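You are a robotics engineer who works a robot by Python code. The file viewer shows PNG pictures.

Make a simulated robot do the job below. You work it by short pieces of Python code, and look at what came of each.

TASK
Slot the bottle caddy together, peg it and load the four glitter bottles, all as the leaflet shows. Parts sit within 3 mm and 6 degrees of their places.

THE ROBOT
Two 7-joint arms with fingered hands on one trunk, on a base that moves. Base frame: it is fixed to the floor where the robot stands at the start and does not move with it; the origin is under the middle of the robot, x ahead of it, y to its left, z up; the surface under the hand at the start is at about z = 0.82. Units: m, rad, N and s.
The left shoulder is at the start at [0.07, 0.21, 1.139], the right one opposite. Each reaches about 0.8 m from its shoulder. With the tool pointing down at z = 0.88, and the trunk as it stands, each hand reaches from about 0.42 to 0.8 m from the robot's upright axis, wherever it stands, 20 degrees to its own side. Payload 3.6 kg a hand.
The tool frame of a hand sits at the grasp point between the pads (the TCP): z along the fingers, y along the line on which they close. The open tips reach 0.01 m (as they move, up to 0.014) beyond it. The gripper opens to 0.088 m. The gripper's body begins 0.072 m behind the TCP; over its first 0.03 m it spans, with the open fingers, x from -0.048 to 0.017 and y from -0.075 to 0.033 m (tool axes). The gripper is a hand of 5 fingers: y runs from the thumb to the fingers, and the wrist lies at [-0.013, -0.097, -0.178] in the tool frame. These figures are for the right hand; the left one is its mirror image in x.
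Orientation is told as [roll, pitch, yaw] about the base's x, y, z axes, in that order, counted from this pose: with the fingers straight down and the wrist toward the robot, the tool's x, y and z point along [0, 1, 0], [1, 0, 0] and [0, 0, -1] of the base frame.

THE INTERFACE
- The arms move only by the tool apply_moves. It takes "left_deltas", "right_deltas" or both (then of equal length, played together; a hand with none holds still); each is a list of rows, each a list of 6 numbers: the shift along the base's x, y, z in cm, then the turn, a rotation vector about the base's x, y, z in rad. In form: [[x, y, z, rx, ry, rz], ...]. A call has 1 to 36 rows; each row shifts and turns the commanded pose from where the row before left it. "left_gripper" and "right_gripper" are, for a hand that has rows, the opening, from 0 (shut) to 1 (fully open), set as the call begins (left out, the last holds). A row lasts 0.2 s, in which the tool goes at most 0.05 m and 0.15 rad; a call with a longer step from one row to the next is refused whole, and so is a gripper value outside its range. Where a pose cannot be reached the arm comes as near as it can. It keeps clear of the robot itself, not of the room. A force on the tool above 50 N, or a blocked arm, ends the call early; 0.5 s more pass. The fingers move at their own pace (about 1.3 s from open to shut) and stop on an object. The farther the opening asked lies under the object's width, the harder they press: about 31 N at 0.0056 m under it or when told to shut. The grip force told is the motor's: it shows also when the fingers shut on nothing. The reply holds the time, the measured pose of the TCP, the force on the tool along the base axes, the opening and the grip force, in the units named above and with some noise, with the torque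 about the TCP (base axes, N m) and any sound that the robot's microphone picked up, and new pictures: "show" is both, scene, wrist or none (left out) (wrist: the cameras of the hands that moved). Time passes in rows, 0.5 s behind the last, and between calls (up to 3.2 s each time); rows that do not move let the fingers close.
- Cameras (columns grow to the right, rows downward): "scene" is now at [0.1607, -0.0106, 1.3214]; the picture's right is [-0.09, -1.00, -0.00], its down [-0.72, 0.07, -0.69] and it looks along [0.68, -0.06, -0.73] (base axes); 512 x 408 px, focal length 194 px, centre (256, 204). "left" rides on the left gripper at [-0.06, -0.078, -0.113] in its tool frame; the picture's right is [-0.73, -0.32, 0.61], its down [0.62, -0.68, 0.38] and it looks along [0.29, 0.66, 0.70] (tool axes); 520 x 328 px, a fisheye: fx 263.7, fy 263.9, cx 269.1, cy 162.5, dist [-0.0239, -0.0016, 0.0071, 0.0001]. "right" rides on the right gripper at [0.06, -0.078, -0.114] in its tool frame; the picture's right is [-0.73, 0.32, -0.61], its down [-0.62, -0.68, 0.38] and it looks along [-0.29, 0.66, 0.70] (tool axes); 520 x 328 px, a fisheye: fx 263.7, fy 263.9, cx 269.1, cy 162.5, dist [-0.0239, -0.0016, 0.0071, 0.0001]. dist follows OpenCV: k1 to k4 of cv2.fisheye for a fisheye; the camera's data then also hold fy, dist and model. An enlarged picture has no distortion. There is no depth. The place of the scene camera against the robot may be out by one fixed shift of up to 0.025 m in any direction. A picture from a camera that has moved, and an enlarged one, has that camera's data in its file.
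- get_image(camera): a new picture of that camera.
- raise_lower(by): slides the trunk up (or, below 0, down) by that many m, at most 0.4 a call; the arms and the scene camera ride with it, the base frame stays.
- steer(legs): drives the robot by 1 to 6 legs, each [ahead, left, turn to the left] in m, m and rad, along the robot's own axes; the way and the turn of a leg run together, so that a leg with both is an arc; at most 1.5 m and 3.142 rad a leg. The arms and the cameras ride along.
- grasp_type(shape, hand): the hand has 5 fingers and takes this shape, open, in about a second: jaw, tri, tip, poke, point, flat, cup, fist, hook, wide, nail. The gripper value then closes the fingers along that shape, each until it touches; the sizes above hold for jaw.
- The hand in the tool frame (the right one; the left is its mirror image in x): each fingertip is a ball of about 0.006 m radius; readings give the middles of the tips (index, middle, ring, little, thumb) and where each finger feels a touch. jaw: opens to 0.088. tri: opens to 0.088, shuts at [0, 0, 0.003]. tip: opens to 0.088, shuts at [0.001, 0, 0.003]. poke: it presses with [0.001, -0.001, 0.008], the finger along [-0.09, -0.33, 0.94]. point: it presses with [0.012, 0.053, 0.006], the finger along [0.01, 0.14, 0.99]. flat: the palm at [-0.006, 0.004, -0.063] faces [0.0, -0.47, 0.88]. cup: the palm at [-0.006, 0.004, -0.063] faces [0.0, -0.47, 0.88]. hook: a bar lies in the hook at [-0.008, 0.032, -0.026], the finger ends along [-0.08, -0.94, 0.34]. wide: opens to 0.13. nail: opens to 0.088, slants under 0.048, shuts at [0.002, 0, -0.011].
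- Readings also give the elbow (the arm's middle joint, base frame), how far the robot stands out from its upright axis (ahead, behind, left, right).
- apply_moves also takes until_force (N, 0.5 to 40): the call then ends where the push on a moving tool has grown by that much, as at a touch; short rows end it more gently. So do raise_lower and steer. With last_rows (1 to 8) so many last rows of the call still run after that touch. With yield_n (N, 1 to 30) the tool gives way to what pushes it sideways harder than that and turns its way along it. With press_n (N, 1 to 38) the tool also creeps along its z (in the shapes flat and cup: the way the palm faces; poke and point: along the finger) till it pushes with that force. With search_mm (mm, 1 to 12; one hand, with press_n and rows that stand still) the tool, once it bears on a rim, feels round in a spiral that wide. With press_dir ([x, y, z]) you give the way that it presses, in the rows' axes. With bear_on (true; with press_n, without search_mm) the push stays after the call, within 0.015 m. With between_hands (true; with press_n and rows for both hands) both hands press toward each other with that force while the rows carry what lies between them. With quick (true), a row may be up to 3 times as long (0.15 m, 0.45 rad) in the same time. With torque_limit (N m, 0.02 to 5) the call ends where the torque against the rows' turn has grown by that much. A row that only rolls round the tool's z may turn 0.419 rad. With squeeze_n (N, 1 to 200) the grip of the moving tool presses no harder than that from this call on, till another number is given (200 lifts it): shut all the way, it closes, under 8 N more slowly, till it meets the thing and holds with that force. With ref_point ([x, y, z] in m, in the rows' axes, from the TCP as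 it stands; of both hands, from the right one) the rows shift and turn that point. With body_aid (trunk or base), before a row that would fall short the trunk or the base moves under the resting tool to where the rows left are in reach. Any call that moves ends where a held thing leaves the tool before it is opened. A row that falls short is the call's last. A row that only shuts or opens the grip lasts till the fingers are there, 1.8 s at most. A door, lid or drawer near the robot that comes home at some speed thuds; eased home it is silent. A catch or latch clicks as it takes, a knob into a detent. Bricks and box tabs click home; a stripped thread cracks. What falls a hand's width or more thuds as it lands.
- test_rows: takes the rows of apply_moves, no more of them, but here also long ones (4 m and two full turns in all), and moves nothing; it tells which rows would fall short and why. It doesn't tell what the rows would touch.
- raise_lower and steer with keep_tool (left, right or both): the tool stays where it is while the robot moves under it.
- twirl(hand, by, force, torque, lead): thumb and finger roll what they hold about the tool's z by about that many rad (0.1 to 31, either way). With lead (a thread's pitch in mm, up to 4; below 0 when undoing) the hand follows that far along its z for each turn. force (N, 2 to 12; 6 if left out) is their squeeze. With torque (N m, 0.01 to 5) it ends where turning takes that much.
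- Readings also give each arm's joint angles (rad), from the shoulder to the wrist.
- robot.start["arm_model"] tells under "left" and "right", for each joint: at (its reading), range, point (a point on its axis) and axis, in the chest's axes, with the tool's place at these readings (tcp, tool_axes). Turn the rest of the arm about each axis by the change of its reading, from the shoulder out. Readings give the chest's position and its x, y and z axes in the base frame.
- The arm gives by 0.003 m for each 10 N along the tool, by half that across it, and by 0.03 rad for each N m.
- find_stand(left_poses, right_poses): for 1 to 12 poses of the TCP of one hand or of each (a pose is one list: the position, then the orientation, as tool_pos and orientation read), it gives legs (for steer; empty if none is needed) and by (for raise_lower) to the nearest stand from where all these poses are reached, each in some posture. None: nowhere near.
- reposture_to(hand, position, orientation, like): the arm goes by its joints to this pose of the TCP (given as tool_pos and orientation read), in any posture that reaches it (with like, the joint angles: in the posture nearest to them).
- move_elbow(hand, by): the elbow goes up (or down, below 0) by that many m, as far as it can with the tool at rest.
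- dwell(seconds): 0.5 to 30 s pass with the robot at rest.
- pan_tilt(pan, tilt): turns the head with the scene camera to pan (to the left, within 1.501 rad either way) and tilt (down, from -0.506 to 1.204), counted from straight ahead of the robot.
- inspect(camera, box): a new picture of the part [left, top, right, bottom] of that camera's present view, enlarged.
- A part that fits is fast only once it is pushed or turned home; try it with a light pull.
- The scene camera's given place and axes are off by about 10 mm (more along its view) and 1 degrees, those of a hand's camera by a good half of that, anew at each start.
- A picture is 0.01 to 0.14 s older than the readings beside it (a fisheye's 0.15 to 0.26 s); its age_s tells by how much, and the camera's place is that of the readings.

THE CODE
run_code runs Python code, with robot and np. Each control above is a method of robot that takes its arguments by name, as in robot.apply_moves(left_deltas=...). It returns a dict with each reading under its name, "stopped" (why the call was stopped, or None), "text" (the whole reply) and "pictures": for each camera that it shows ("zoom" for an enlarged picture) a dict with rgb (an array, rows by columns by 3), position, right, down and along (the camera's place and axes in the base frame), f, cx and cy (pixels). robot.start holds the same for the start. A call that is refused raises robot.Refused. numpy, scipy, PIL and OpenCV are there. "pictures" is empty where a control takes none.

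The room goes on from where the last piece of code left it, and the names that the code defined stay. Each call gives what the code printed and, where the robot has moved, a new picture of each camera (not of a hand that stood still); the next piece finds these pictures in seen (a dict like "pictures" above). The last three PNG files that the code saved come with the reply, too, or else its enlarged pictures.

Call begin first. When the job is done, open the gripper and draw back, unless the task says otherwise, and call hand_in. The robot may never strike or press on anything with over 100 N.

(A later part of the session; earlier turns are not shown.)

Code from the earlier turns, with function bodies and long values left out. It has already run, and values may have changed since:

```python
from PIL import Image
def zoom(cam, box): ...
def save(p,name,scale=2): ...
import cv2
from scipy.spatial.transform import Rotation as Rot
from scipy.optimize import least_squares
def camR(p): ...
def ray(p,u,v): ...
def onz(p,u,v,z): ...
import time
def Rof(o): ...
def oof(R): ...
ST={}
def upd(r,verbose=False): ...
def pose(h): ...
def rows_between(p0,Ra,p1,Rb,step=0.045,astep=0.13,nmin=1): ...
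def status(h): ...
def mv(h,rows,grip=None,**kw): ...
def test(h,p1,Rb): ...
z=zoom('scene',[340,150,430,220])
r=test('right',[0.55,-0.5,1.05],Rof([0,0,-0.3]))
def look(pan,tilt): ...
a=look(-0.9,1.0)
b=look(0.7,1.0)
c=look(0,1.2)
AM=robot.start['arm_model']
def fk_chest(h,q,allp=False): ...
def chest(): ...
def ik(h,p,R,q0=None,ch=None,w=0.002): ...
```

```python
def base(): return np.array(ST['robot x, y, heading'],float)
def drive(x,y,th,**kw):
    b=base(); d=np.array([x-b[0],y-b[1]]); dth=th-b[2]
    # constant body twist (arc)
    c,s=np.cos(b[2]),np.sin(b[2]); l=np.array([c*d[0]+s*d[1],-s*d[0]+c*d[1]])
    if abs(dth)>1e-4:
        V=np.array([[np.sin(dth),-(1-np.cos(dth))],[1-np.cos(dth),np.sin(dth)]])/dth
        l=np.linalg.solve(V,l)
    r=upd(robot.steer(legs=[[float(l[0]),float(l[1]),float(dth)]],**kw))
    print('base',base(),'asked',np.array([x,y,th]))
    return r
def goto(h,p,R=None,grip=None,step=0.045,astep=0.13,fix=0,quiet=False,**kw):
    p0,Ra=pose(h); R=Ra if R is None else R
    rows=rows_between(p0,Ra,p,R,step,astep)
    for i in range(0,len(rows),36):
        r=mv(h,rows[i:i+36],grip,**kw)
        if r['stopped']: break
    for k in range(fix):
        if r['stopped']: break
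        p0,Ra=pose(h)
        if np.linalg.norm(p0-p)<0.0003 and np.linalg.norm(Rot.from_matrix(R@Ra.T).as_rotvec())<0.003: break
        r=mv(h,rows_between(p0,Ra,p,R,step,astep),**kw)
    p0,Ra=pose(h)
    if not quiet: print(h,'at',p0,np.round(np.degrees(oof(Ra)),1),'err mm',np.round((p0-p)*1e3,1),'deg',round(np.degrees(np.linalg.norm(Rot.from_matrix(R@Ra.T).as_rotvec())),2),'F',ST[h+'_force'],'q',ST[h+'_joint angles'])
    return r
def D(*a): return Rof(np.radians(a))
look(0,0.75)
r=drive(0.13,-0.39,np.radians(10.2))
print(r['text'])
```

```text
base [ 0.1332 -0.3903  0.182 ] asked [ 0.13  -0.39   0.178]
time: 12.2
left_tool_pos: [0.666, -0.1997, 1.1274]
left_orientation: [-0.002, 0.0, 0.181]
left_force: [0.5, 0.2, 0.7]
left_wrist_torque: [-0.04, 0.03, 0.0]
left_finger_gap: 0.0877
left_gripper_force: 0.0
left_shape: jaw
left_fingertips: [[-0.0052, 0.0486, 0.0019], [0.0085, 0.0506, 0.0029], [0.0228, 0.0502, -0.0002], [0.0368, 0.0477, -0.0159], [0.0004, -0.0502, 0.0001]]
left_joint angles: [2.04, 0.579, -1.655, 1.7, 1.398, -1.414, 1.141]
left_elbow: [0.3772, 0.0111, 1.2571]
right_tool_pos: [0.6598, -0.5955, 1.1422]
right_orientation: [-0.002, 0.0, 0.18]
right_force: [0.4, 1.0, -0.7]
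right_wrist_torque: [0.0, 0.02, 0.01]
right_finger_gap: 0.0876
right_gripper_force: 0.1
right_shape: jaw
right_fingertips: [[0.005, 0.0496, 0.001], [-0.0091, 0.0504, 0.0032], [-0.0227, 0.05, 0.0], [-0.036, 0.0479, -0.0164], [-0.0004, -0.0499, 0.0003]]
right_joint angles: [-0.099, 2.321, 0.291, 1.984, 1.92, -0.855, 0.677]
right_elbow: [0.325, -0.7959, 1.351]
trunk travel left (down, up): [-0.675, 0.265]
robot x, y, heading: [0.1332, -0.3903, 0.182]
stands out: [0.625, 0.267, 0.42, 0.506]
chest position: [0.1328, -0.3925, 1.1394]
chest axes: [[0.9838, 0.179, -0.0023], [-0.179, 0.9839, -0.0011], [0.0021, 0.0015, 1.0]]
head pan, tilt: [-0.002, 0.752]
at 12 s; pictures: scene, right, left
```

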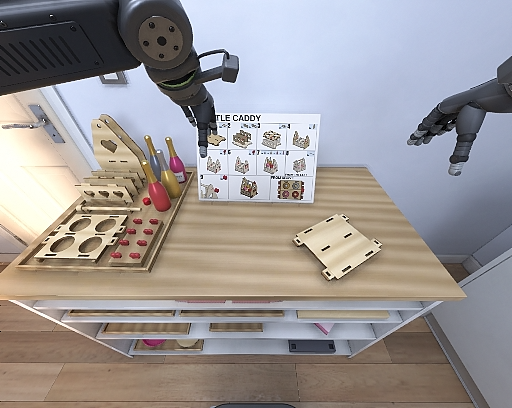

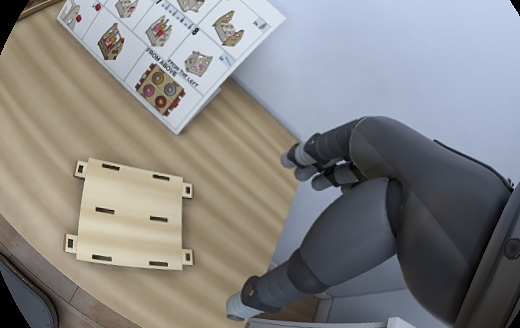

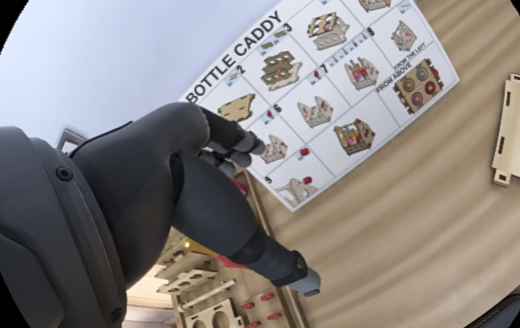

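```python
def proj_raw(p,X):
    X=np.atleast_2d(X); Xc=(X-np.array(p['position']))@camR(p)
    if p.get('model'):
        r=np.hypot(Xc[:,0],Xc[:,1]); th=np.arctan2(r,Xc[:,2]); k=p['dist']
        td=th*(1+k[0]*th**2+k[1]*th**4+k[2]*th**6+k[3]*th**8); s=td/np.maximum(r,1e-12)
        return np.c_[p['f']*Xc[:,0]*s+p['cx'],p.get('fy',p['f'])*Xc[:,1]*s+p['cy']]
    return np.c_[p['f']*Xc[:,0]/Xc[:,2]+p['cx'],p.get('fy',p['f'])*Xc[:,1]/Xc[:,2]+p['cy']]
t0=time.time()
z=zoom('right',[55,145,205,280]); print({k:v for k,v in z.items() if k!='rgb'},z['rgb'].shape); save(z,'a.png')
z=zoom('left',[260,20,460,200]); print({k:v for k,v in z.items() if k!='rgb'},z['rgb'].shape); save(z,'b.png')
z=zoom('scene',[190,108,325,208]); print({k:v for k,v in z.items() if k!='rgb'},z['rgb'].shape); save(z,'c.png')
print(time.time()-t0)
print({k:v for k,v in seen['right'].items() if k!='rgb'})
```

```text
{'position': array([ 0.5737, -0.5511,  1.2548]), 'right': array([ 0.4466, -0.6553,  0.6091]), 'down': array([-0.5584, -0.7362, -0.3825]), 'along': array([ 0.6991, -0.1693, -0.6947]), 'f': 542.8, 'cx': 655.0, 'cy': 104.2, 'age_s': 0.193} (520, 520, 3)
{'position': array([ 0.6023, -0.2737,  1.2391]), 'right': array([-0.1879, -0.7737, -0.6051]), 'down': array([-0.7837,  0.4894, -0.3826]), 'along': array([ 0.592 ,  0.4023, -0.6983]), 'f': 477.6, 'cx': 18.2, 'cy': 404.2, 'age_s': 0.22} (520, 520, 3)
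{'position': array([ 0.2937, -0.3622,  1.3279]), 'right': array([ 0.1775, -0.9841,  0.0011]), 'down': array([-0.6736, -0.1223, -0.7289]), 'along': array([ 0.7175,  0.1286, -0.6846]), 'f': 735.3, 'cx': 250.3, 'cy': 378.5, 'age_s': 0.04} (408, 512, 3)
6.579288005828857
{'position': array([ 0.5737, -0.5511,  1.2548]), 'right': array([ 0.4466, -0.6553,  0.6091]), 'down': array([-0.5584, -0.7362, -0.3825]), 'along': array([ 0.6991, -0.1693, -0.6947]), 'f': 263.7, 'cx': 269.1, 'cy': 162.5, 'fy': 263.9, 'dist': array([-0.0239, -0.0016,  0.0071,  0.0001]), 'model': 'fisheye', 'age_s': 0.193}
at 12 s; pictures: a.png, b.png, c.png
```

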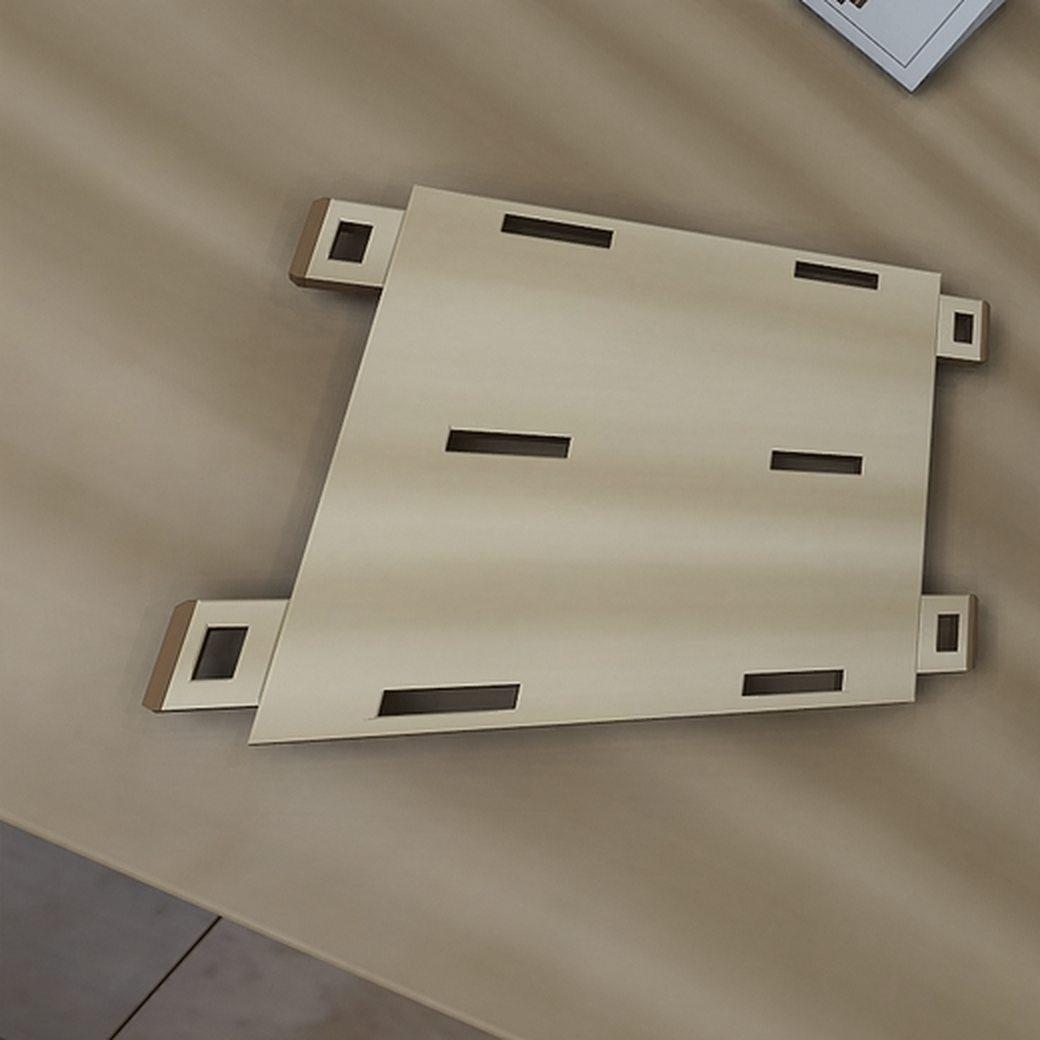

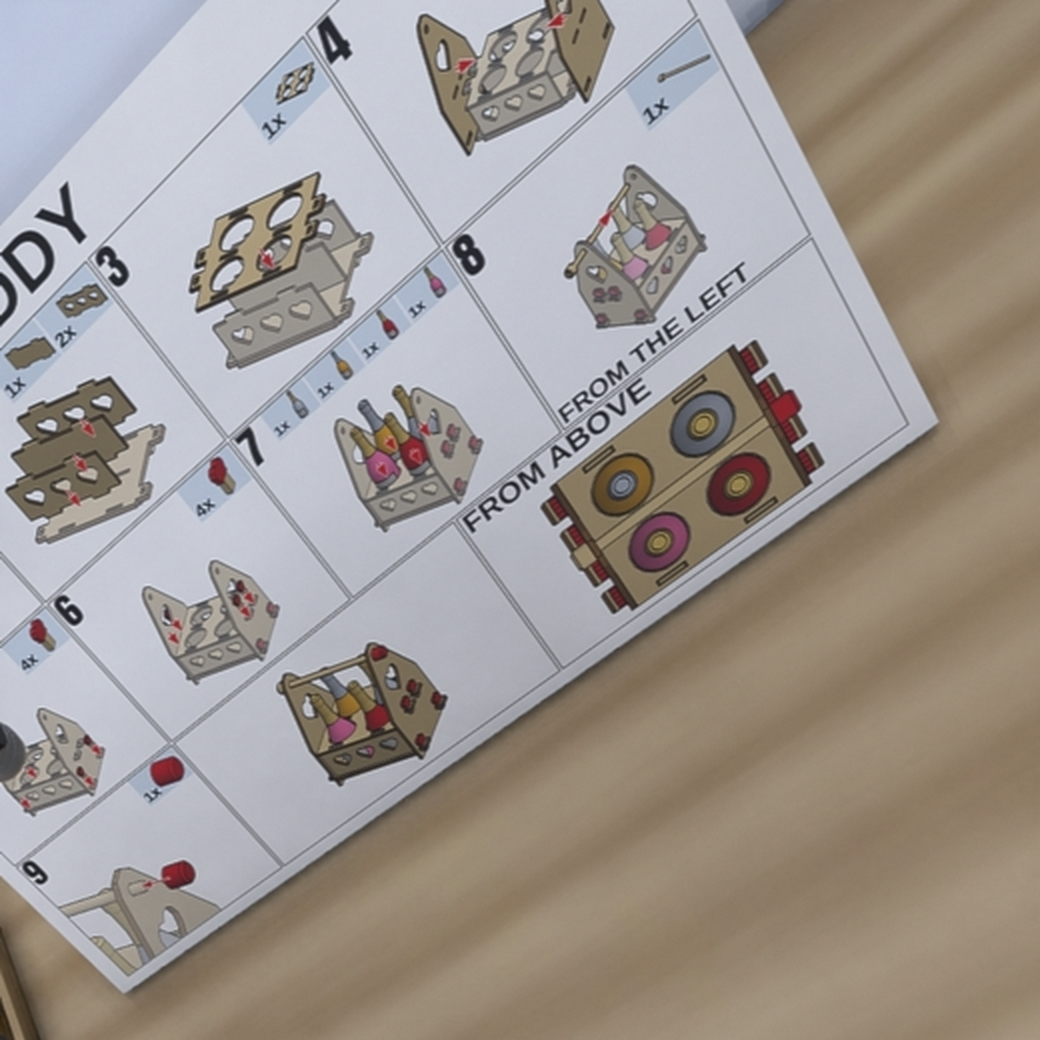

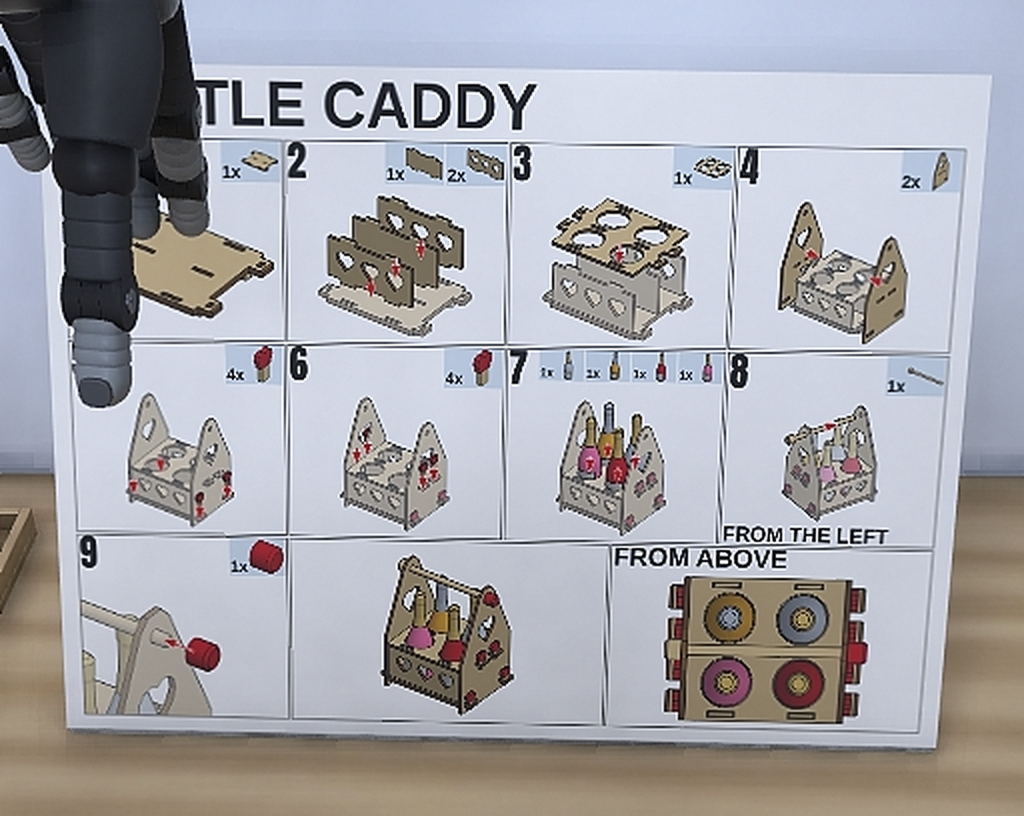

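```python
def RB(x,y,z):
    b=base(); c,s=np.cos(b[2]),np.sin(b[2]); return np.array([b[0]+c*x-s*y,b[1]+s*x+c*y,z])
def DB(r,p,y): return Rot.from_euler('z',base()[2]).as_matrix()@D(r,p,y)
FULL={'scene':dict(f=193.9,cx=256.,cy=204.,W=512,H=408),'left':dict(f=263.7,fy=263.9,cx=269.1,cy=162.5,dist=[-0.0239,-0.0016,0.0071,0.0001],model='fisheye',W=520,H=328)}
FULL['right']=FULL['left']
def tag(p,cam):
    p['cam']=cam; p['chest']=chest(); p['base']=base()
    if cam!='scene': p['tool']=pose(cam)
    p['tools']={h:pose(h) for h in('left','right')}
    return p
def full(cam): return tag(robot.get_image(camera=cam)['pictures'][cam],cam)
def zoom(cam,box):
    return tag(robot.inspect(camera=cam,box=[int(round(b)) for b in box])['pictures']['zoom'],cam)
def corr(p): return p
def zat(cam,X,margin=8,minsz=60,fp=None):
    fp=fp or full(cam); uv=proj_raw(corr(fp),np.array(X)); W,H=FULL[cam]['W'],FULL[cam]['H']
    lo=uv.min(0)-margin; hi=uv.max(0)+margin; c=(lo+hi)/2; hs=np.maximum((hi-lo)/2,minsz/2)
    lo=np.maximum(c-hs,0); hi=np.minimum(c+hs,[W,H])
    if (hi-lo).min()<12: return None
    return zoom(cam,[lo[0],lo[1],hi[0],hi[1]])
LEAF=np.array([[0.813,-0.053,0.82],[0.869,-0.45,0.82],[0.92,-0.04,1.07],[0.98,-0.43,1.07]])
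BASEP=np.array([[0.812,-0.569,0.838],[0.687,-0.682,0.838],[0.572,-0.547,0.838],[0.699,-0.435,0.838]])
def sheet(ps,name,cols=4,w=390):
    ims=[Image.fromarray(p['rgb'] if isinstance(p,dict) else p) for p in ps if p is not None]
    rows=(len(ims)+cols-1)//cols; S=Image.new('RGB',(cols*w,rows*w))
    for i,im in enumerate(ims):
        s=w/max(im.size); S.paste(im.resize((int(im.width*s),int(im.height*s)),Image.LANCZOS),((i%cols)*w,(i//cols)*w))
    S.save(name)
goto('left',RB(0.45,0.30,1.15),DB(0,-20,-10))
CAL=[]
RP=[((0.47,-0.15,1.08),(0,-15,10)),((0.47,-0.10,1.0),(0,-30,40)),((0.50,-0.05,0.98),(25,-25,20)),((0.47,-0.12,1.0),(-25,-25,30)),((0.50,-0.22,1.05),(0,-45,40)),((0.50,-0.25,1.02),(20,-10,60))]
for P,O in RP:
    t=test('right',RB(*P),DB(*O))
    if 'every row' not in t['text']: print(P,O,t['text'][:300]); continue
    goto('right',RB(*P),DB(*O)); upd(robot.dwell(seconds=0.5))
    fp=full('right'); CAL.append(zat('right',LEAF,fp=fp))
sheet(CAL,'a.png',3,450)
```

```text
>> left joints allow a turn about the tool's z of: [1.571, -0.698]
left at [ 0.5198 -0.0161  1.1516] [  0.2 -19.7   0.4] err mm [-1.7 -2.3  1.6] deg 0.37 F [-0.4, 0.5, -0.6] q [2.423, 1.532, -1.866, 2.283, 1.382, -1.155, 0.663]
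  >> right joints allow a turn about the tool's z of: [0.698, -0.524]
right at [ 0.6221 -0.4532  1.0796] [ -0.1 -15.   20.5] err mm [-0.5 -0.4 -0.4] deg 0.1 F [0.1, 0.5, 0.7] q [-0.424, 2.379, 0.63, 2.365, 1.072, -0.78, 1.583]
  >> right joints allow a turn about the tool's z of: [1.396, -2.793]
right at [ 0.6125 -0.4038  1.001 ] [ -0.2 -30.1  50.5] err mm [-1.  -0.2  1. ] deg 0.21 F [0.5, -0.3, -0.3] q [-0.979, 2.119, 0.773, 2.379, 0.113, -0.492, 1.679]
  >> right joints allow a turn about the tool's z of: [1.222, -0.349]
right at [ 0.6357 -0.3489  0.9791] [ 25.  -25.   30.1] err mm [ 1.7  0.1 -0.9] deg 0.34 F [-0.1, -0.3, 1.2] q [-1.127, 2.33, 0.841, 2.203, -0.016, -0.501, 2.286]
  >> right joints allow a turn about the tool's z of: [0.175, -0.873]
right at [ 0.616  -0.4223  1.0015] [-24.8 -25.   40.3] err mm [-1.2  0.9  1.5] deg 0.18 F [0.7, 0.6, 1.1] q [-0.894, 2.503, 0.744, 2.506, 0.337, -1.257, 1.714]
  >> right joints allow a turn about the tool's z of: [2.443, -5.411]
right at [ 0.665  -0.5178  1.0475] [  0.4 -44.7  50. ] err mm [ 0.2 -1.6 -2.5] deg 0.44 F [0.5, 0.1, 0.0] q [-0.958, 1.656, 0.819, 2.194, -0.162, 0.007, 1.693]
  >> right joints allow a turn about the tool's z of: [0.873, -0.524]
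right at [ 0.6695 -0.544   1.022 ] [ 20.  -10.4  70.8] err mm [-0.7  1.7  2. ] deg 0.54 F [-0.4, -0.5, -0.6] q [-0.778, 2.253, 0.447, 1.546, -0.054, 0.997, 1.953]
at 29 s; pictures: scene, right, left, a.png
```

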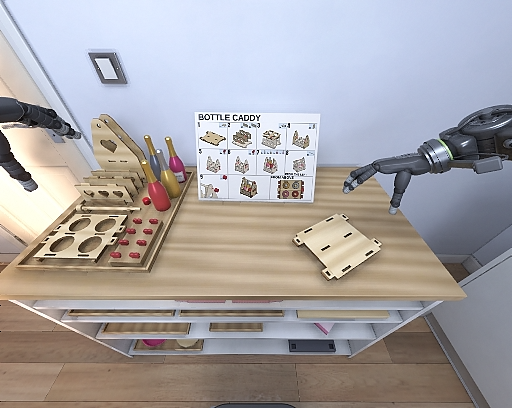

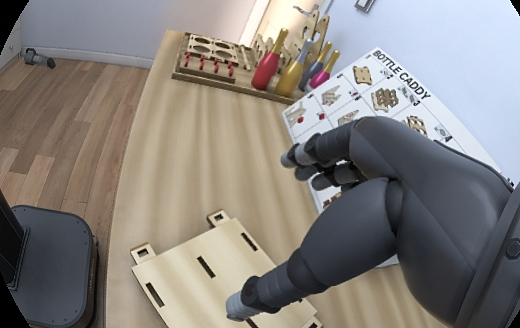

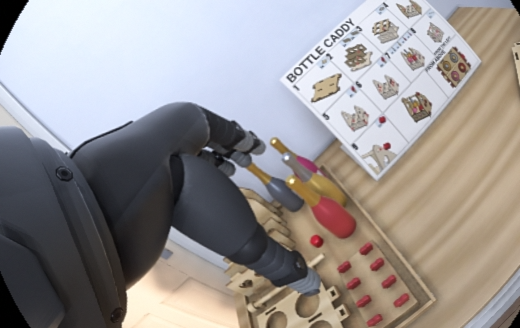

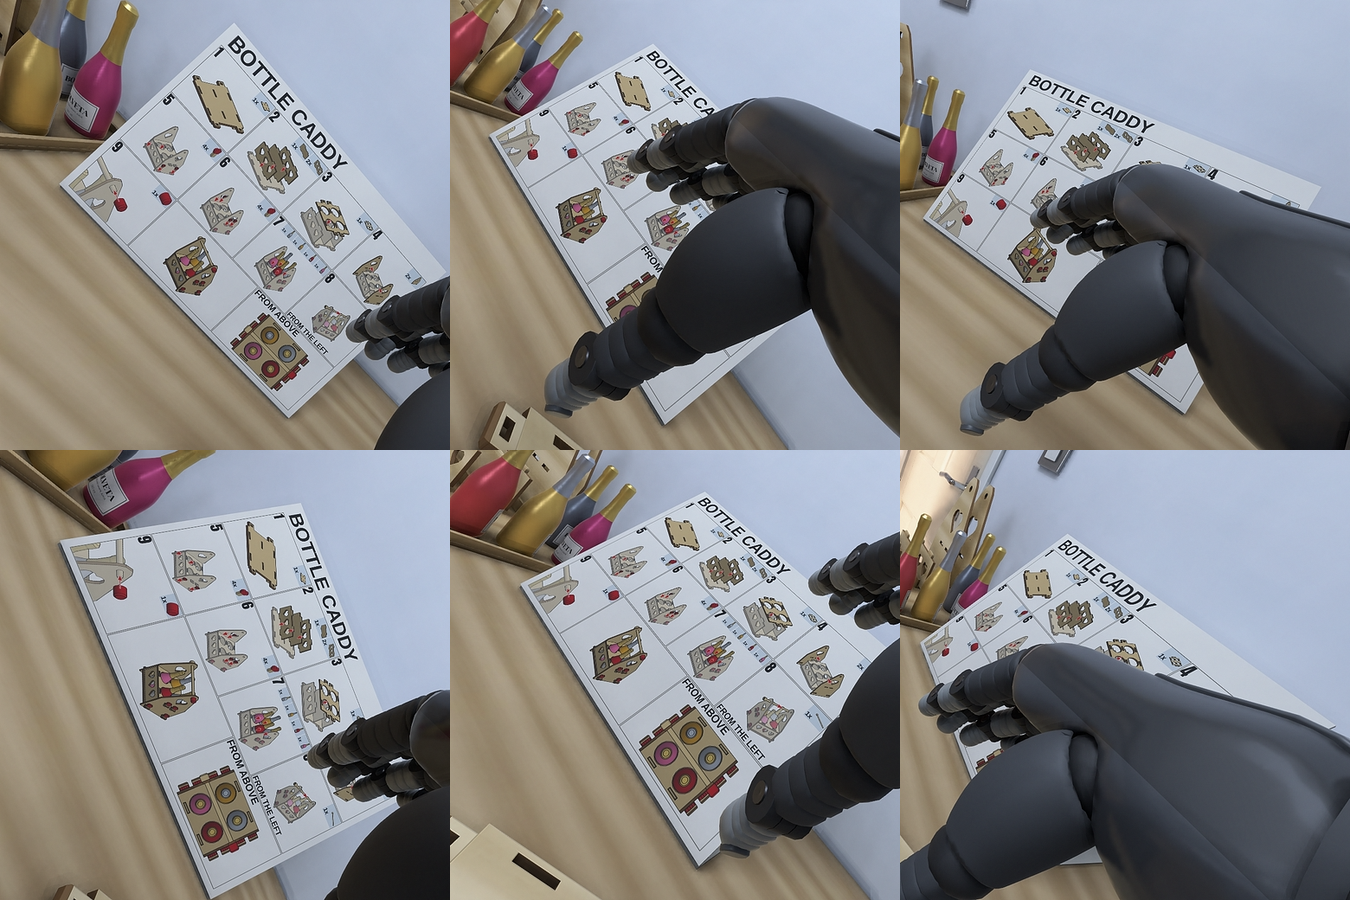

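```python
_upd=upd
def upd(r,verbose=False):
    for k,v in r.items():
        if k not in('pictures','text'): ST[k]=v
    ST['text']=r['text']
    if r.get('stopped'): print('STOPPED:',r['stopped'])
    for line in r['text'].split('\n'):
        k=line.split(':')[0]
        if 'joints allow' in k: continue
        if not (k.startswith('left_') or k.startswith('right_') or k in('time','trunk travel left (down, up)','robot x, y, heading','stands out','chest position','chest axes','head pan, tilt')): print('  >>',line)
    return r
def settle(s=0.5): return upd(robot.dwell(seconds=s))
def calposes(h,L):
    for P,O in L:
        t=test(h,RB(*P),DB(*O))
        if 'every row' not in t['text']: print(P,O,t['text'][:300]); continue
        goto(h,RB(*P),DB(*O)); settle()
        z=zat(h,LEAF)
        if z is not None: CAL.append(z)
n0=len(CAL)
calposes('right',[((0.58,-0.15,0.98),(0,-35,10)),((0.60,-0.05,1.0),(20,-25,-15)),((0.60,0.02,1.02),(10,-10,-10)),((0.58,-0.10,0.95),(-25,-50,20)),((0.55,-0.05,0.95),(30,-55,-10)),((0.48,-0.35,1.1),(0,-25,15))])
calposes('left',[((0.47,0.18,1.10),(0,-15,-10)),((0.47,0.15,1.05),(0,-30,-25)),((0.50,0.15,1.05),(25,-25,-30)),((0.52,0.15,1.05),(-25,-25,0)),((0.58,0.10,1.0),(0,-35,-10)),((0.60,0.05,1.02),(-20,-25,15)),((0.60,0.02,1.02),(-10,-10,10)),((0.56,0.08,0.97),(25,-50,-20)),((0.55,0.08,0.97),(-30,-55,10)),((0.50,0.2,1.1),(0,-45,-40)),((0.45,0.30,1.15),(0,-20,-10))])
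sheet(CAL[n0:],'a.png',6,260)
```

```text
right at [ 0.7296 -0.4334  0.9818] [  0.1 -35.   20.4] err mm [-1.2 -0.6  1.8] deg 0.05 F [-0.2, -0.8, -0.5] q [-1.002, 2.456, 0.618, 2.131, 0.016, -0.948, 2.204]
(0.6, -0.05, 1.0) (20, -25, -15) right hand would fall short: row 3, 4 (row 3: joint 1, 2 at its end (1 is at the shoulder); short by 0.013 m and 0.052 rad; another posture of the arm reaches the last pose; with body_aid the robot looks for a place from which the rows are in reach)
right fingertips at the last pose, as now bent (ba
(0.6, 0.02, 1.02) (10, -10, -10) right hand would fall short: row 3, 4, 5 (row 3: joint 1, 2 at its end (1 is at the shoulder); short by 0.035 m and 0.105 rad; another posture of the arm reaches the last pose; with body_aid the robot looks for a place from which the rows are in reach)
right fingertips at the last pose, as now bent 
(0.58, -0.1, 0.95) (-25, -50, 20) right hand would fall short: row 2, 3, 4 (row 2: joint 1, 2 at its end (1 is at the shoulder); short by 0.004 m and 0.035 rad; another posture of the arm reaches the last pose; with body_aid the robot looks for a place from which the rows are in reach)
right fingertips at the last pose, as now bent 
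(0.55, -0.05, 0.95) (30, -55, -10) right hand would fall short: row 2, 3, 4 (row 2: joint 1, 2 at its end (1 is at the shoulder); short by 0.006 m and 0.017 rad; another posture of the arm reaches the last pose; with body_aid the robot looks for a place from which the rows are in reach)
right fingertips at the last pose, as now bent 
right at [ 0.6699 -0.6474  1.0986] [  0.1 -25.3  25.6] err mm [ 1.3  0.2 -1.4] deg 0.41 F [-0.3, -0.1, 0.4] q [0.162, 2.304, -0.361, 2.168, 0.346, 0.016, 1.798]
left at [ 0.5627 -0.128   1.0997] [ -0.1 -15.2   0.3] err mm [-0.2  0.2 -0.3] deg 0.32 F [0.3, 0.6, 0.6] q [2.281, 1.138, -1.934, 2.349, 1.157, -1.126, 1.178]
left at [ 0.5674 -0.1586  1.0493] [  0.1 -29.8 -14.6] err mm [-0.9 -0.9 -0.7] deg 0.23 F [0.3, 0.3, -0.6] q [2.023, 1.265, -1.984, 2.477, 0.581, -0.784, 1.278]
left at [ 0.5987 -0.1514  1.0516] [ 25.  -25.2 -19.7] err mm [0.9 0.9 1.6] deg 0.26 F [-0.1, -0.9, 0.3] q [2.082, 0.984, -2.04, 2.426, 0.508, -1.154, 1.22]
left at [ 0.617  -0.1485  1.05  ] [-25.3 -25.   10.4] err mm [-0.5  0.2  0. ] deg 0.33 F [0.2, 0.0, -0.5] q [1.902, 1.189, -1.895, 2.3, 0.585, -0.752, 1.686]
left at [ 0.6863 -0.1863  1.0006] [ -0.  -35.    0.7] err mm [0.8 0.7 0.6] deg 0.26 F [0.9, 0.3, -0.7] q [1.751, 0.792, -1.948, 2.121, 0.194, -1.084, 1.726]
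left at [ 0.7131 -0.2337  1.0175] [-19.6 -25.   25.5] err mm [-1.1 -1.2 -2.5] deg 0.44 F [-0.4, 0.3, 0.5] q [1.703, 0.59, -1.772, 1.962, 0.469, -1.274, 1.955]
left at [ 0.7214 -0.2614  1.021 ] [-10.3 -10.   20.2] err mm [1.7 0.6 1. ] deg 0.4 F [-0.2, -0.5, -1.2] q [1.847, 0.433, -1.798, 1.728, 0.962, -1.223, 1.686]
(0.56, 0.08, 0.97) (25, -50, -20) left hand would fall short: row 6, 7 (row 6: joint 3, 6 at its end (1 is at the shoulder); short by 0.007 m and 0.07 rad; another posture of the arm reaches the last pose; with body_aid the robot looks for a place from which the rows are in reach)
left fingertips at the last pose, as now bent (base 
left at [ 0.659  -0.2107  0.9702] [-30.  -54.9  20.5] err mm [-0.6  1.4  0.2] deg 0.09 F [0.4, 0.7, 0.9] q [1.408, 0.815, -1.972, 2.155, -0.63, -1.265, 2.276]
left at [ 0.5875 -0.1057  1.1021] [ -0.3 -44.9 -29.5] err mm [-1.2 -2.6  2.1] deg 0.28 F [-0.6, 0.4, -0.8] q [0.663, 1.403, -0.525, 2.231, 1.388, -0.339, 0.168]
left at [ 0.5231 -0.0116  1.1493] [ -0.2 -20.1   0.6] err mm [ 1.6  2.2 -0.7] deg 0.21 F [0.5, 0.2, 0.1] q [0.899, 1.484, -0.309, 2.272, 1.349, -1.23, 0.63]
at 58 s; pictures: scene, right, left, a.png
```

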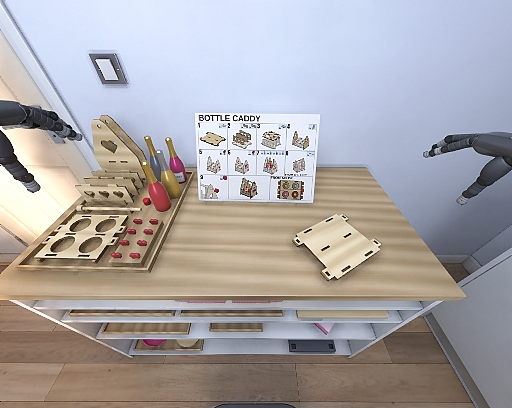

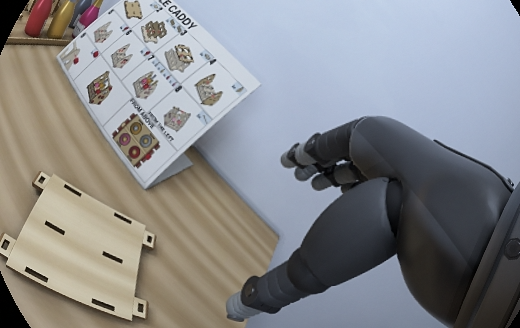

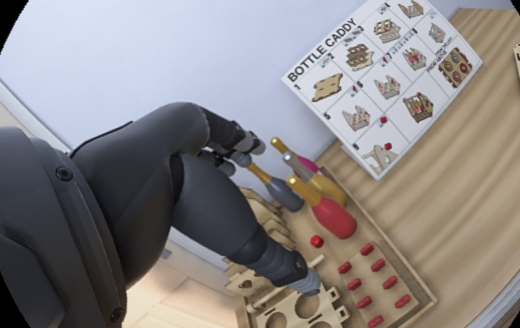

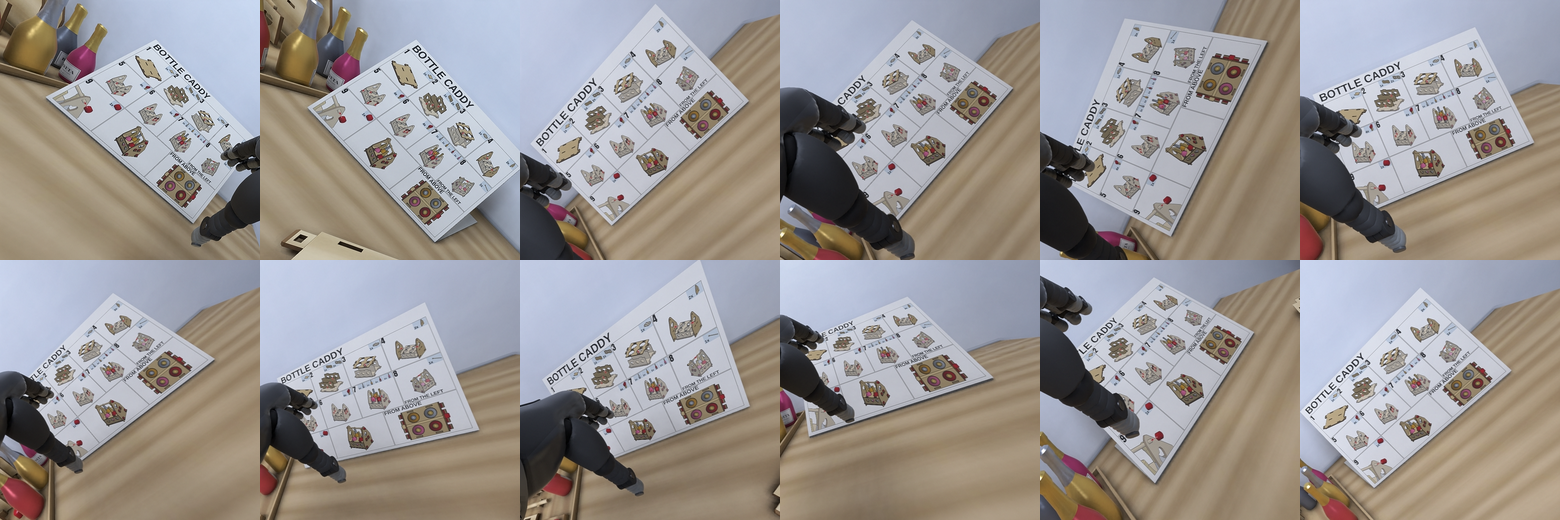

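```python
def lift(by,**kw): 
    r=upd(robot.raise_lower(by=float(by),**kw)); return r
def scal(L):
    for pt in L:
        look(*pt); settle(); z=zat('scene',LEAF,margin=4)
        if z is not None: CAL.append(z)
n0=len(CAL)
scal([(0,0.5),(0.6,0.5),(-0.6,0.5),(0,0.95),(0.4,0.9),(-0.4,0.1)])
lift(0.15); scal([(0,0.7),(0.5,0.7),(-0.5,1.0)])
lift(-0.25); scal([(0,0.4),(-0.5,0.7)])
lift(0.10); look(0,0.75)
import pickle; pickle.dump(CAL,open('cal.pkl','wb'))
ref=CAL[n0]
sift=cv2.SIFT_create(4000)
def gray(p): return cv2.cvtColor(p['rgb'],cv2.COLOR_RGB2GRAY)
gref=gray(ref); kr,dr=sift.detectAndCompute(cv2.resize(gref,None,fx=2,fy=2,interpolation=cv2.INTER_CUBIC),None)
save(ref,'a.png')
Hs=[]
for p in CAL:
    g=gray(p); k,d=sift.detectAndCompute(cv2.resize(g,None,fx=2,fy=2,interpolation=cv2.INTER_CUBIC),None)
    m=[a for a,b in cv2.BFMatcher().knnMatch(dr,d,k=2) if a.distance<0.8*b.distance]
    A=np.array([kr[x.queryIdx].pt for x in m])/2-0.25; B=np.array([k[x.trainIdx].pt for x in m])/2-0.25
    H,inl=cv2.findHomography(A,B,cv2.RANSAC,2.0); Hs.append(H); print(p['cam'],len(m),inl.sum(),end='; ')
```

```text
right 689 439; right 552 187; right 403 173; right 630 394; right 645 328; right 268 65; right 472 263; right 586 361; left 494 284; left 404 206; left 429 231; left 438 242; left 330 174; left 397 199; left 406 219; left 347 110; left 371 155; left 472 227; scene 4000 4000; scene 632 340; scene 594 315; scene 949 547; scene 660 418; scene 571 305; scene 1453 910; scene 767 438; scene 596 337; scene 1572 961; scene 614 321;
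at 89 s; pictures: scene, a.png
```

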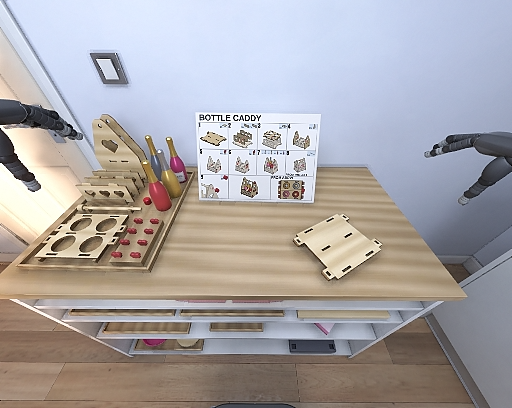

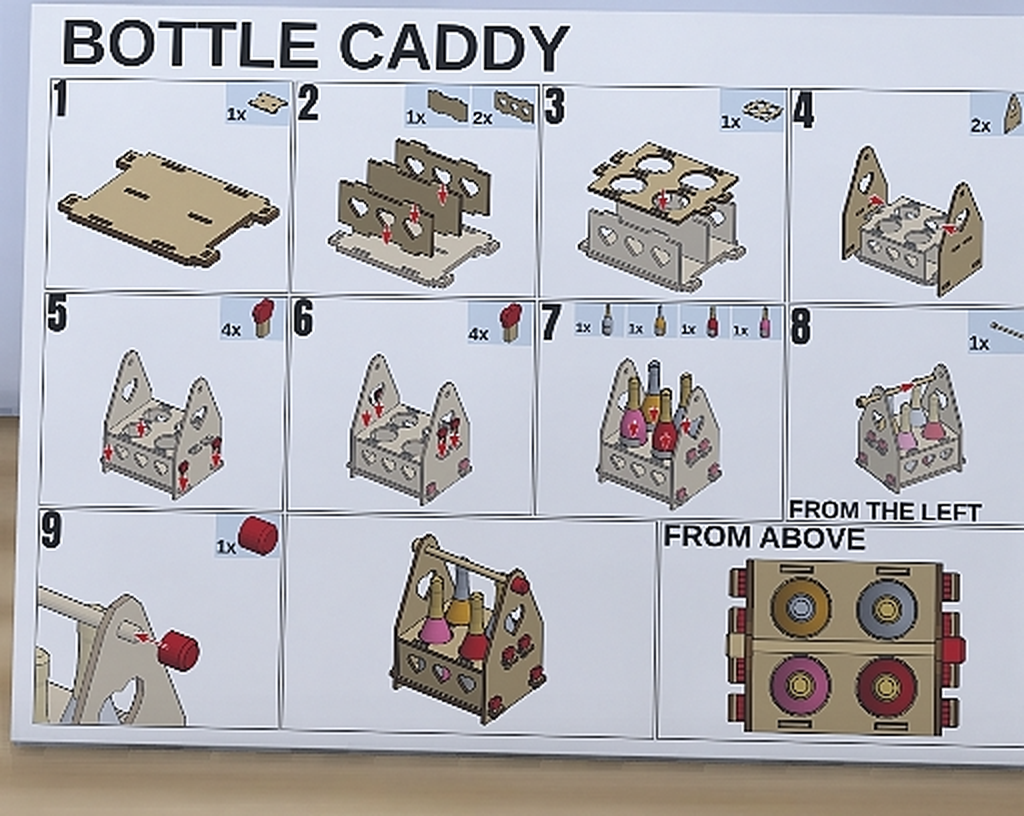

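```python
mask=np.zeros_like(gref); mask[12:362,25:505]=255
P0=cv2.goodFeaturesToTrack(gref,150,0.05,14,mask=mask)
OBS=[]
for i,(p,H) in enumerate(zip(CAL,Hs)):
    g=gray(p)
    w=cv2.warpPerspective(g,H,(gref.shape[1],gref.shape[0]),flags=cv2.INTER_CUBIC|cv2.WARP_INVERSE_MAP).astype(np.float32)
    a=cv2.GaussianBlur(gref.astype(np.float32),(0,0),1.2); b=cv2.GaussianBlur(w,(0,0),1.0)
    for j,(u,v) in enumerate(P0[:,0].astype(int)):
        if u<16 or v<16 or u>495 or v>391: continue
        T=a[v-12:v+13,u-12:u+13]; S=b[v-15:v+16,u-15:u+16]
        res=cv2.matchTemplate(S,T,cv2.TM_CCOEFF_NORMED); y,x=np.unravel_index(res.argmax(),res.shape)
        if res.max()<0.9 or x in(0,6) or y in(0,6): continue
        dx=0.5*(res[y,x-1]-res[y,x+1])/(res[y,x-1]-2*res[y,x]+res[y,x+1]); dy=0.5*(res[y-1,x]-res[y+1,x])/(res[y-1,x]-2*res[y,x]+res[y+1,x])
        q=H@np.array([u+x-3+dx,v+y-3+dy,1]); OBS.append((i,j,q[0]/q[2]+0.5,q[1]/q[2]+0.5))
OBS=np.array(OBS); print(len(OBS),np.bincount(OBS[:,0].astype(int)))
CORR={c:np.zeros(9) for c in('scene','left','right')}
def corr(p,C=None):
    if p.get('corrected'): return p
    c=(C or CORR)[p['cam']]; R=camR(p); U,_,Vt=np.linalg.svd(R); R=U@Vt
    q=dict(p); q['position']=np.array(p['position'])+R@c[3:6]+p['chest'][1]@c[6:9]
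    R2=R@Rot.from_rotvec(c[:3]).as_matrix(); q['right'],q['down'],q['along']=R2.T; q['corrected']=True
    return q
def unpack(x): return {'scene':x[:9],'left':np.r_[x[9:15],0,0,0],'right':np.r_[x[15:21],0,0,0]}
uvr=P0[:,0].astype(int)+0.5
def pts3(x):
    C=unpack(x); r=corr(ref,C); R=camR(r)
    R=R@Rot.from_rotvec(x[24:27]).as_matrix()
    d=np.c_[(uvr[:,0]-r['cx'])/r['f'],(uvr[:,1]-r['cy'])/r['f'],np.ones(len(uvr))]
    t=1/(d@x[21:24]); return r['position']+x[27:30]+(d*t[:,None])@R.T
def res(x,split=False):
    C=unpack(x); X=pts3(x); out=[]
    for i,p in enumerate(CAL):
        o=OBS[OBS[:,0]==i]
        out.append((proj_raw(corr(p,C),X[o[:,1].astype(int)])-o[:,2:]))
    if split: return out
    return np.r_[np.concatenate(out).ravel(),x[:21]*20,x[24:30]*100]
x0=np.zeros(30); x0[23]=1/0.68
s=least_squares(res,x0,loss='soft_l1',x_scale=0.01)
CORR=unpack(s.x)
for k,v in CORR.items(): print(k,'rot deg',np.degrees(v[:3]),'t mm',v[3:]*1e3)
print(s.x[24:])
for p,e in zip(CAL,res(s.x,True)): print(p['cam'],round(p['f']),len(e),np.round(e.mean(0),2),np.round(e.std(0),2))
```

```text
3756 [144  66  72 129 144  70 139 145 144 119 133 134 123 124 118 121 124 145 145 143 142 132 143 138 145 144 142 145 143]
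scene rot deg [ 0.7879  0.0117 -0.1187] t mm [ -4.0415  -5.4298  29.8415  -1.2311  -4.5149 -15.6881]
left rot deg [-0.3287  0.2488 -0.0864] t mm [-4.4739  4.1742 -6.295   0.      0.      0.    ]
right rot deg [ 0.7734  0.3238 -0.0138] t mm [-5.9841 -2.5326  4.5778  0.      0.      0.    ]
[ 0.0015  0.0001  0.0003 -0.0005 -0.     -0.001 ]
right 403 144 [0.34 0.45] [0.15 0.19]
right 416 66 [ 0.15 -0.53] [0.29 0.17]
right 353 72 [-0.79  0.2 ] [0.28 0.22]
right 436 129 [-1.03 -0.11] [0.16 0.17]
right 448 144 [0.5  0.42] [0.21 0.13]
right 399 70 [ 0.28 -0.  ] [0.25 0.27]
right 256 139 [-0.07  0.1 ] [0.2  0.29]
right 389 145 [ 0.06 -0.87] [0.1  0.07]
left 392 144 [-0.67  0.67] [0.23 0.12]
left 428 119 [0.24 0.11] [0.2  0.09]
left 394 133 [-0.4   0.44] [0.19 0.13]
left 388 134 [-0.08  0.08] [0.21 0.15]
left 253 123 [ 0.67 -0.05] [0.36 0.19]
left 249 124 [-0.39 -0.29] [0.2  0.17]
left 261 118 [ 0.65 -0.25] [0.15 0.11]
left 268 121 [-0.53  0.37] [0.26 0.24]
left 415 124 [-0.17 -1.74] [0.28 0.08]
left 377 145 [ 0.94 -0.19] [0.12 0.15]
scene 863 145 [-0.04  0.07] [0.05 0.06]
scene 534 143 [ 0.11 -0.04] [0.08 0.07]
scene 522 142 [0.05 0.04] [0.07 0.08]
scene 725 132 [-0.08 -0.07] [0.07 0.11]
scene 602 143 [ 0.01 -0.05] [0.08 0.1 ]
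scene 580 138 [0.05 0.05] [0.05 0.08]
scene 928 145 [ 0.05 -0.  ] [0.08 0.12]
scene 699 144 [-0.09  0.12] [0.09 0.08]
scene 636 142 [-0.02  0.1 ] [0.06 0.09]
scene 807 145 [ 0.01 -0.11] [0.07 0.13]
scene 509 143 [-0.01 -0.08] [0.08 0.12]
at 89 s; pictures: none, as the robot has not moved
```

```python
from PIL import ImageDraw
def proj(p,X): return proj_raw(corr(p),X)
def rayc(p,u,v): return ray(corr(p),u,v)
def onzc(p,u,v,z): return onz(corr(p),u,v,z)
def tri(obs):
    A=np.zeros((3,3)); b=np.zeros(3); rs=[]
    for p,u,v in obs:
        o,d=rayc(p,u,v); M=np.eye(3)-np.outer(d,d); A+=M; b+=M@o; rs.append((o,M))
    X=np.linalg.solve(A,b); return X,np.array([np.linalg.norm(M@(X-o)) for o,M in rs])*1e3
def rect(p,O,ax,ay,xr,yr,ppm=4,grid=10,label=True):
    xs=np.arange(xr[0],xr[1],1/ppm)+0.5/ppm; ys=np.arange(yr[1],yr[0],-1/ppm)-0.5/ppm
    Xg,Yg=np.meshgrid(xs,ys); P=np.array(O)+1e-3*(Xg[...,None]*np.array(ax)+Yg[...,None]*np.array(ay))
    uv=proj(p,P.reshape(-1,3)).reshape(*Xg.shape,2).astype(np.float32)-0.5
    im=cv2.remap(p['rgb'],uv[...,0],uv[...,1],cv2.INTER_CUBIC)
    if label:
        for x in np.arange(np.ceil(xr[0]/grid)*grid,xr[1],grid):
            X=int((x-xr[0])*ppm)
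            for y in np.arange(np.ceil(yr[0]/grid)*grid,yr[1],grid):
                Y=int((yr[1]-y)*ppm); cv2.circle(im,(X,Y),1,(0,0,255),-1)
                if x==np.ceil(xr[0]/grid)*grid and (y/grid)%2==0: cv2.putText(im,'%d'%y,(2,Y+4),0,0.4,(0,0,255),1)
            if (x/grid)%2==0: cv2.putText(im,'%d'%x,(X-10,12),0,0.4,(0,0,255),1)
    return im
def Rz(a): return Rot.from_euler('z',a).as_matrix()
BC=np.array([0.69,-0.56,0.838]); 
def boxpts(c,R,h): return np.array([c+R@(np.array(s)*h) for s in[(a,b,cc) for a in(-1,1) for b in(-1,1) for cc in(-1,1)]])
look(-0.35,0.8); settle()
VB=[zat('scene',boxpts(BC,Rz(-0.87),[0.115,0.09,0.01]),margin=3)]
goto('right',RB(0.50,-0.36,1.0),DB(0,-10,10)); settle()
VB.append(zat('right',boxpts(BC,Rz(-0.87),[0.115,0.09,0.01]),margin=3))
save(VB[0],'a.png'); save(VB[1],'b.png')
```

```text
right at [ 0.6902 -0.6541  1.0019] [ -0.2 -10.   20.3] err mm [ 0.1 -0.2  1.9] deg 0.29 F [-0.6, 0.5, -0.4] q [-0.253, 2.374, -0.206, 2.061, 0.922, -0.075, 1.33]
at 93 s; pictures: scene, right, a.png, b.png
```

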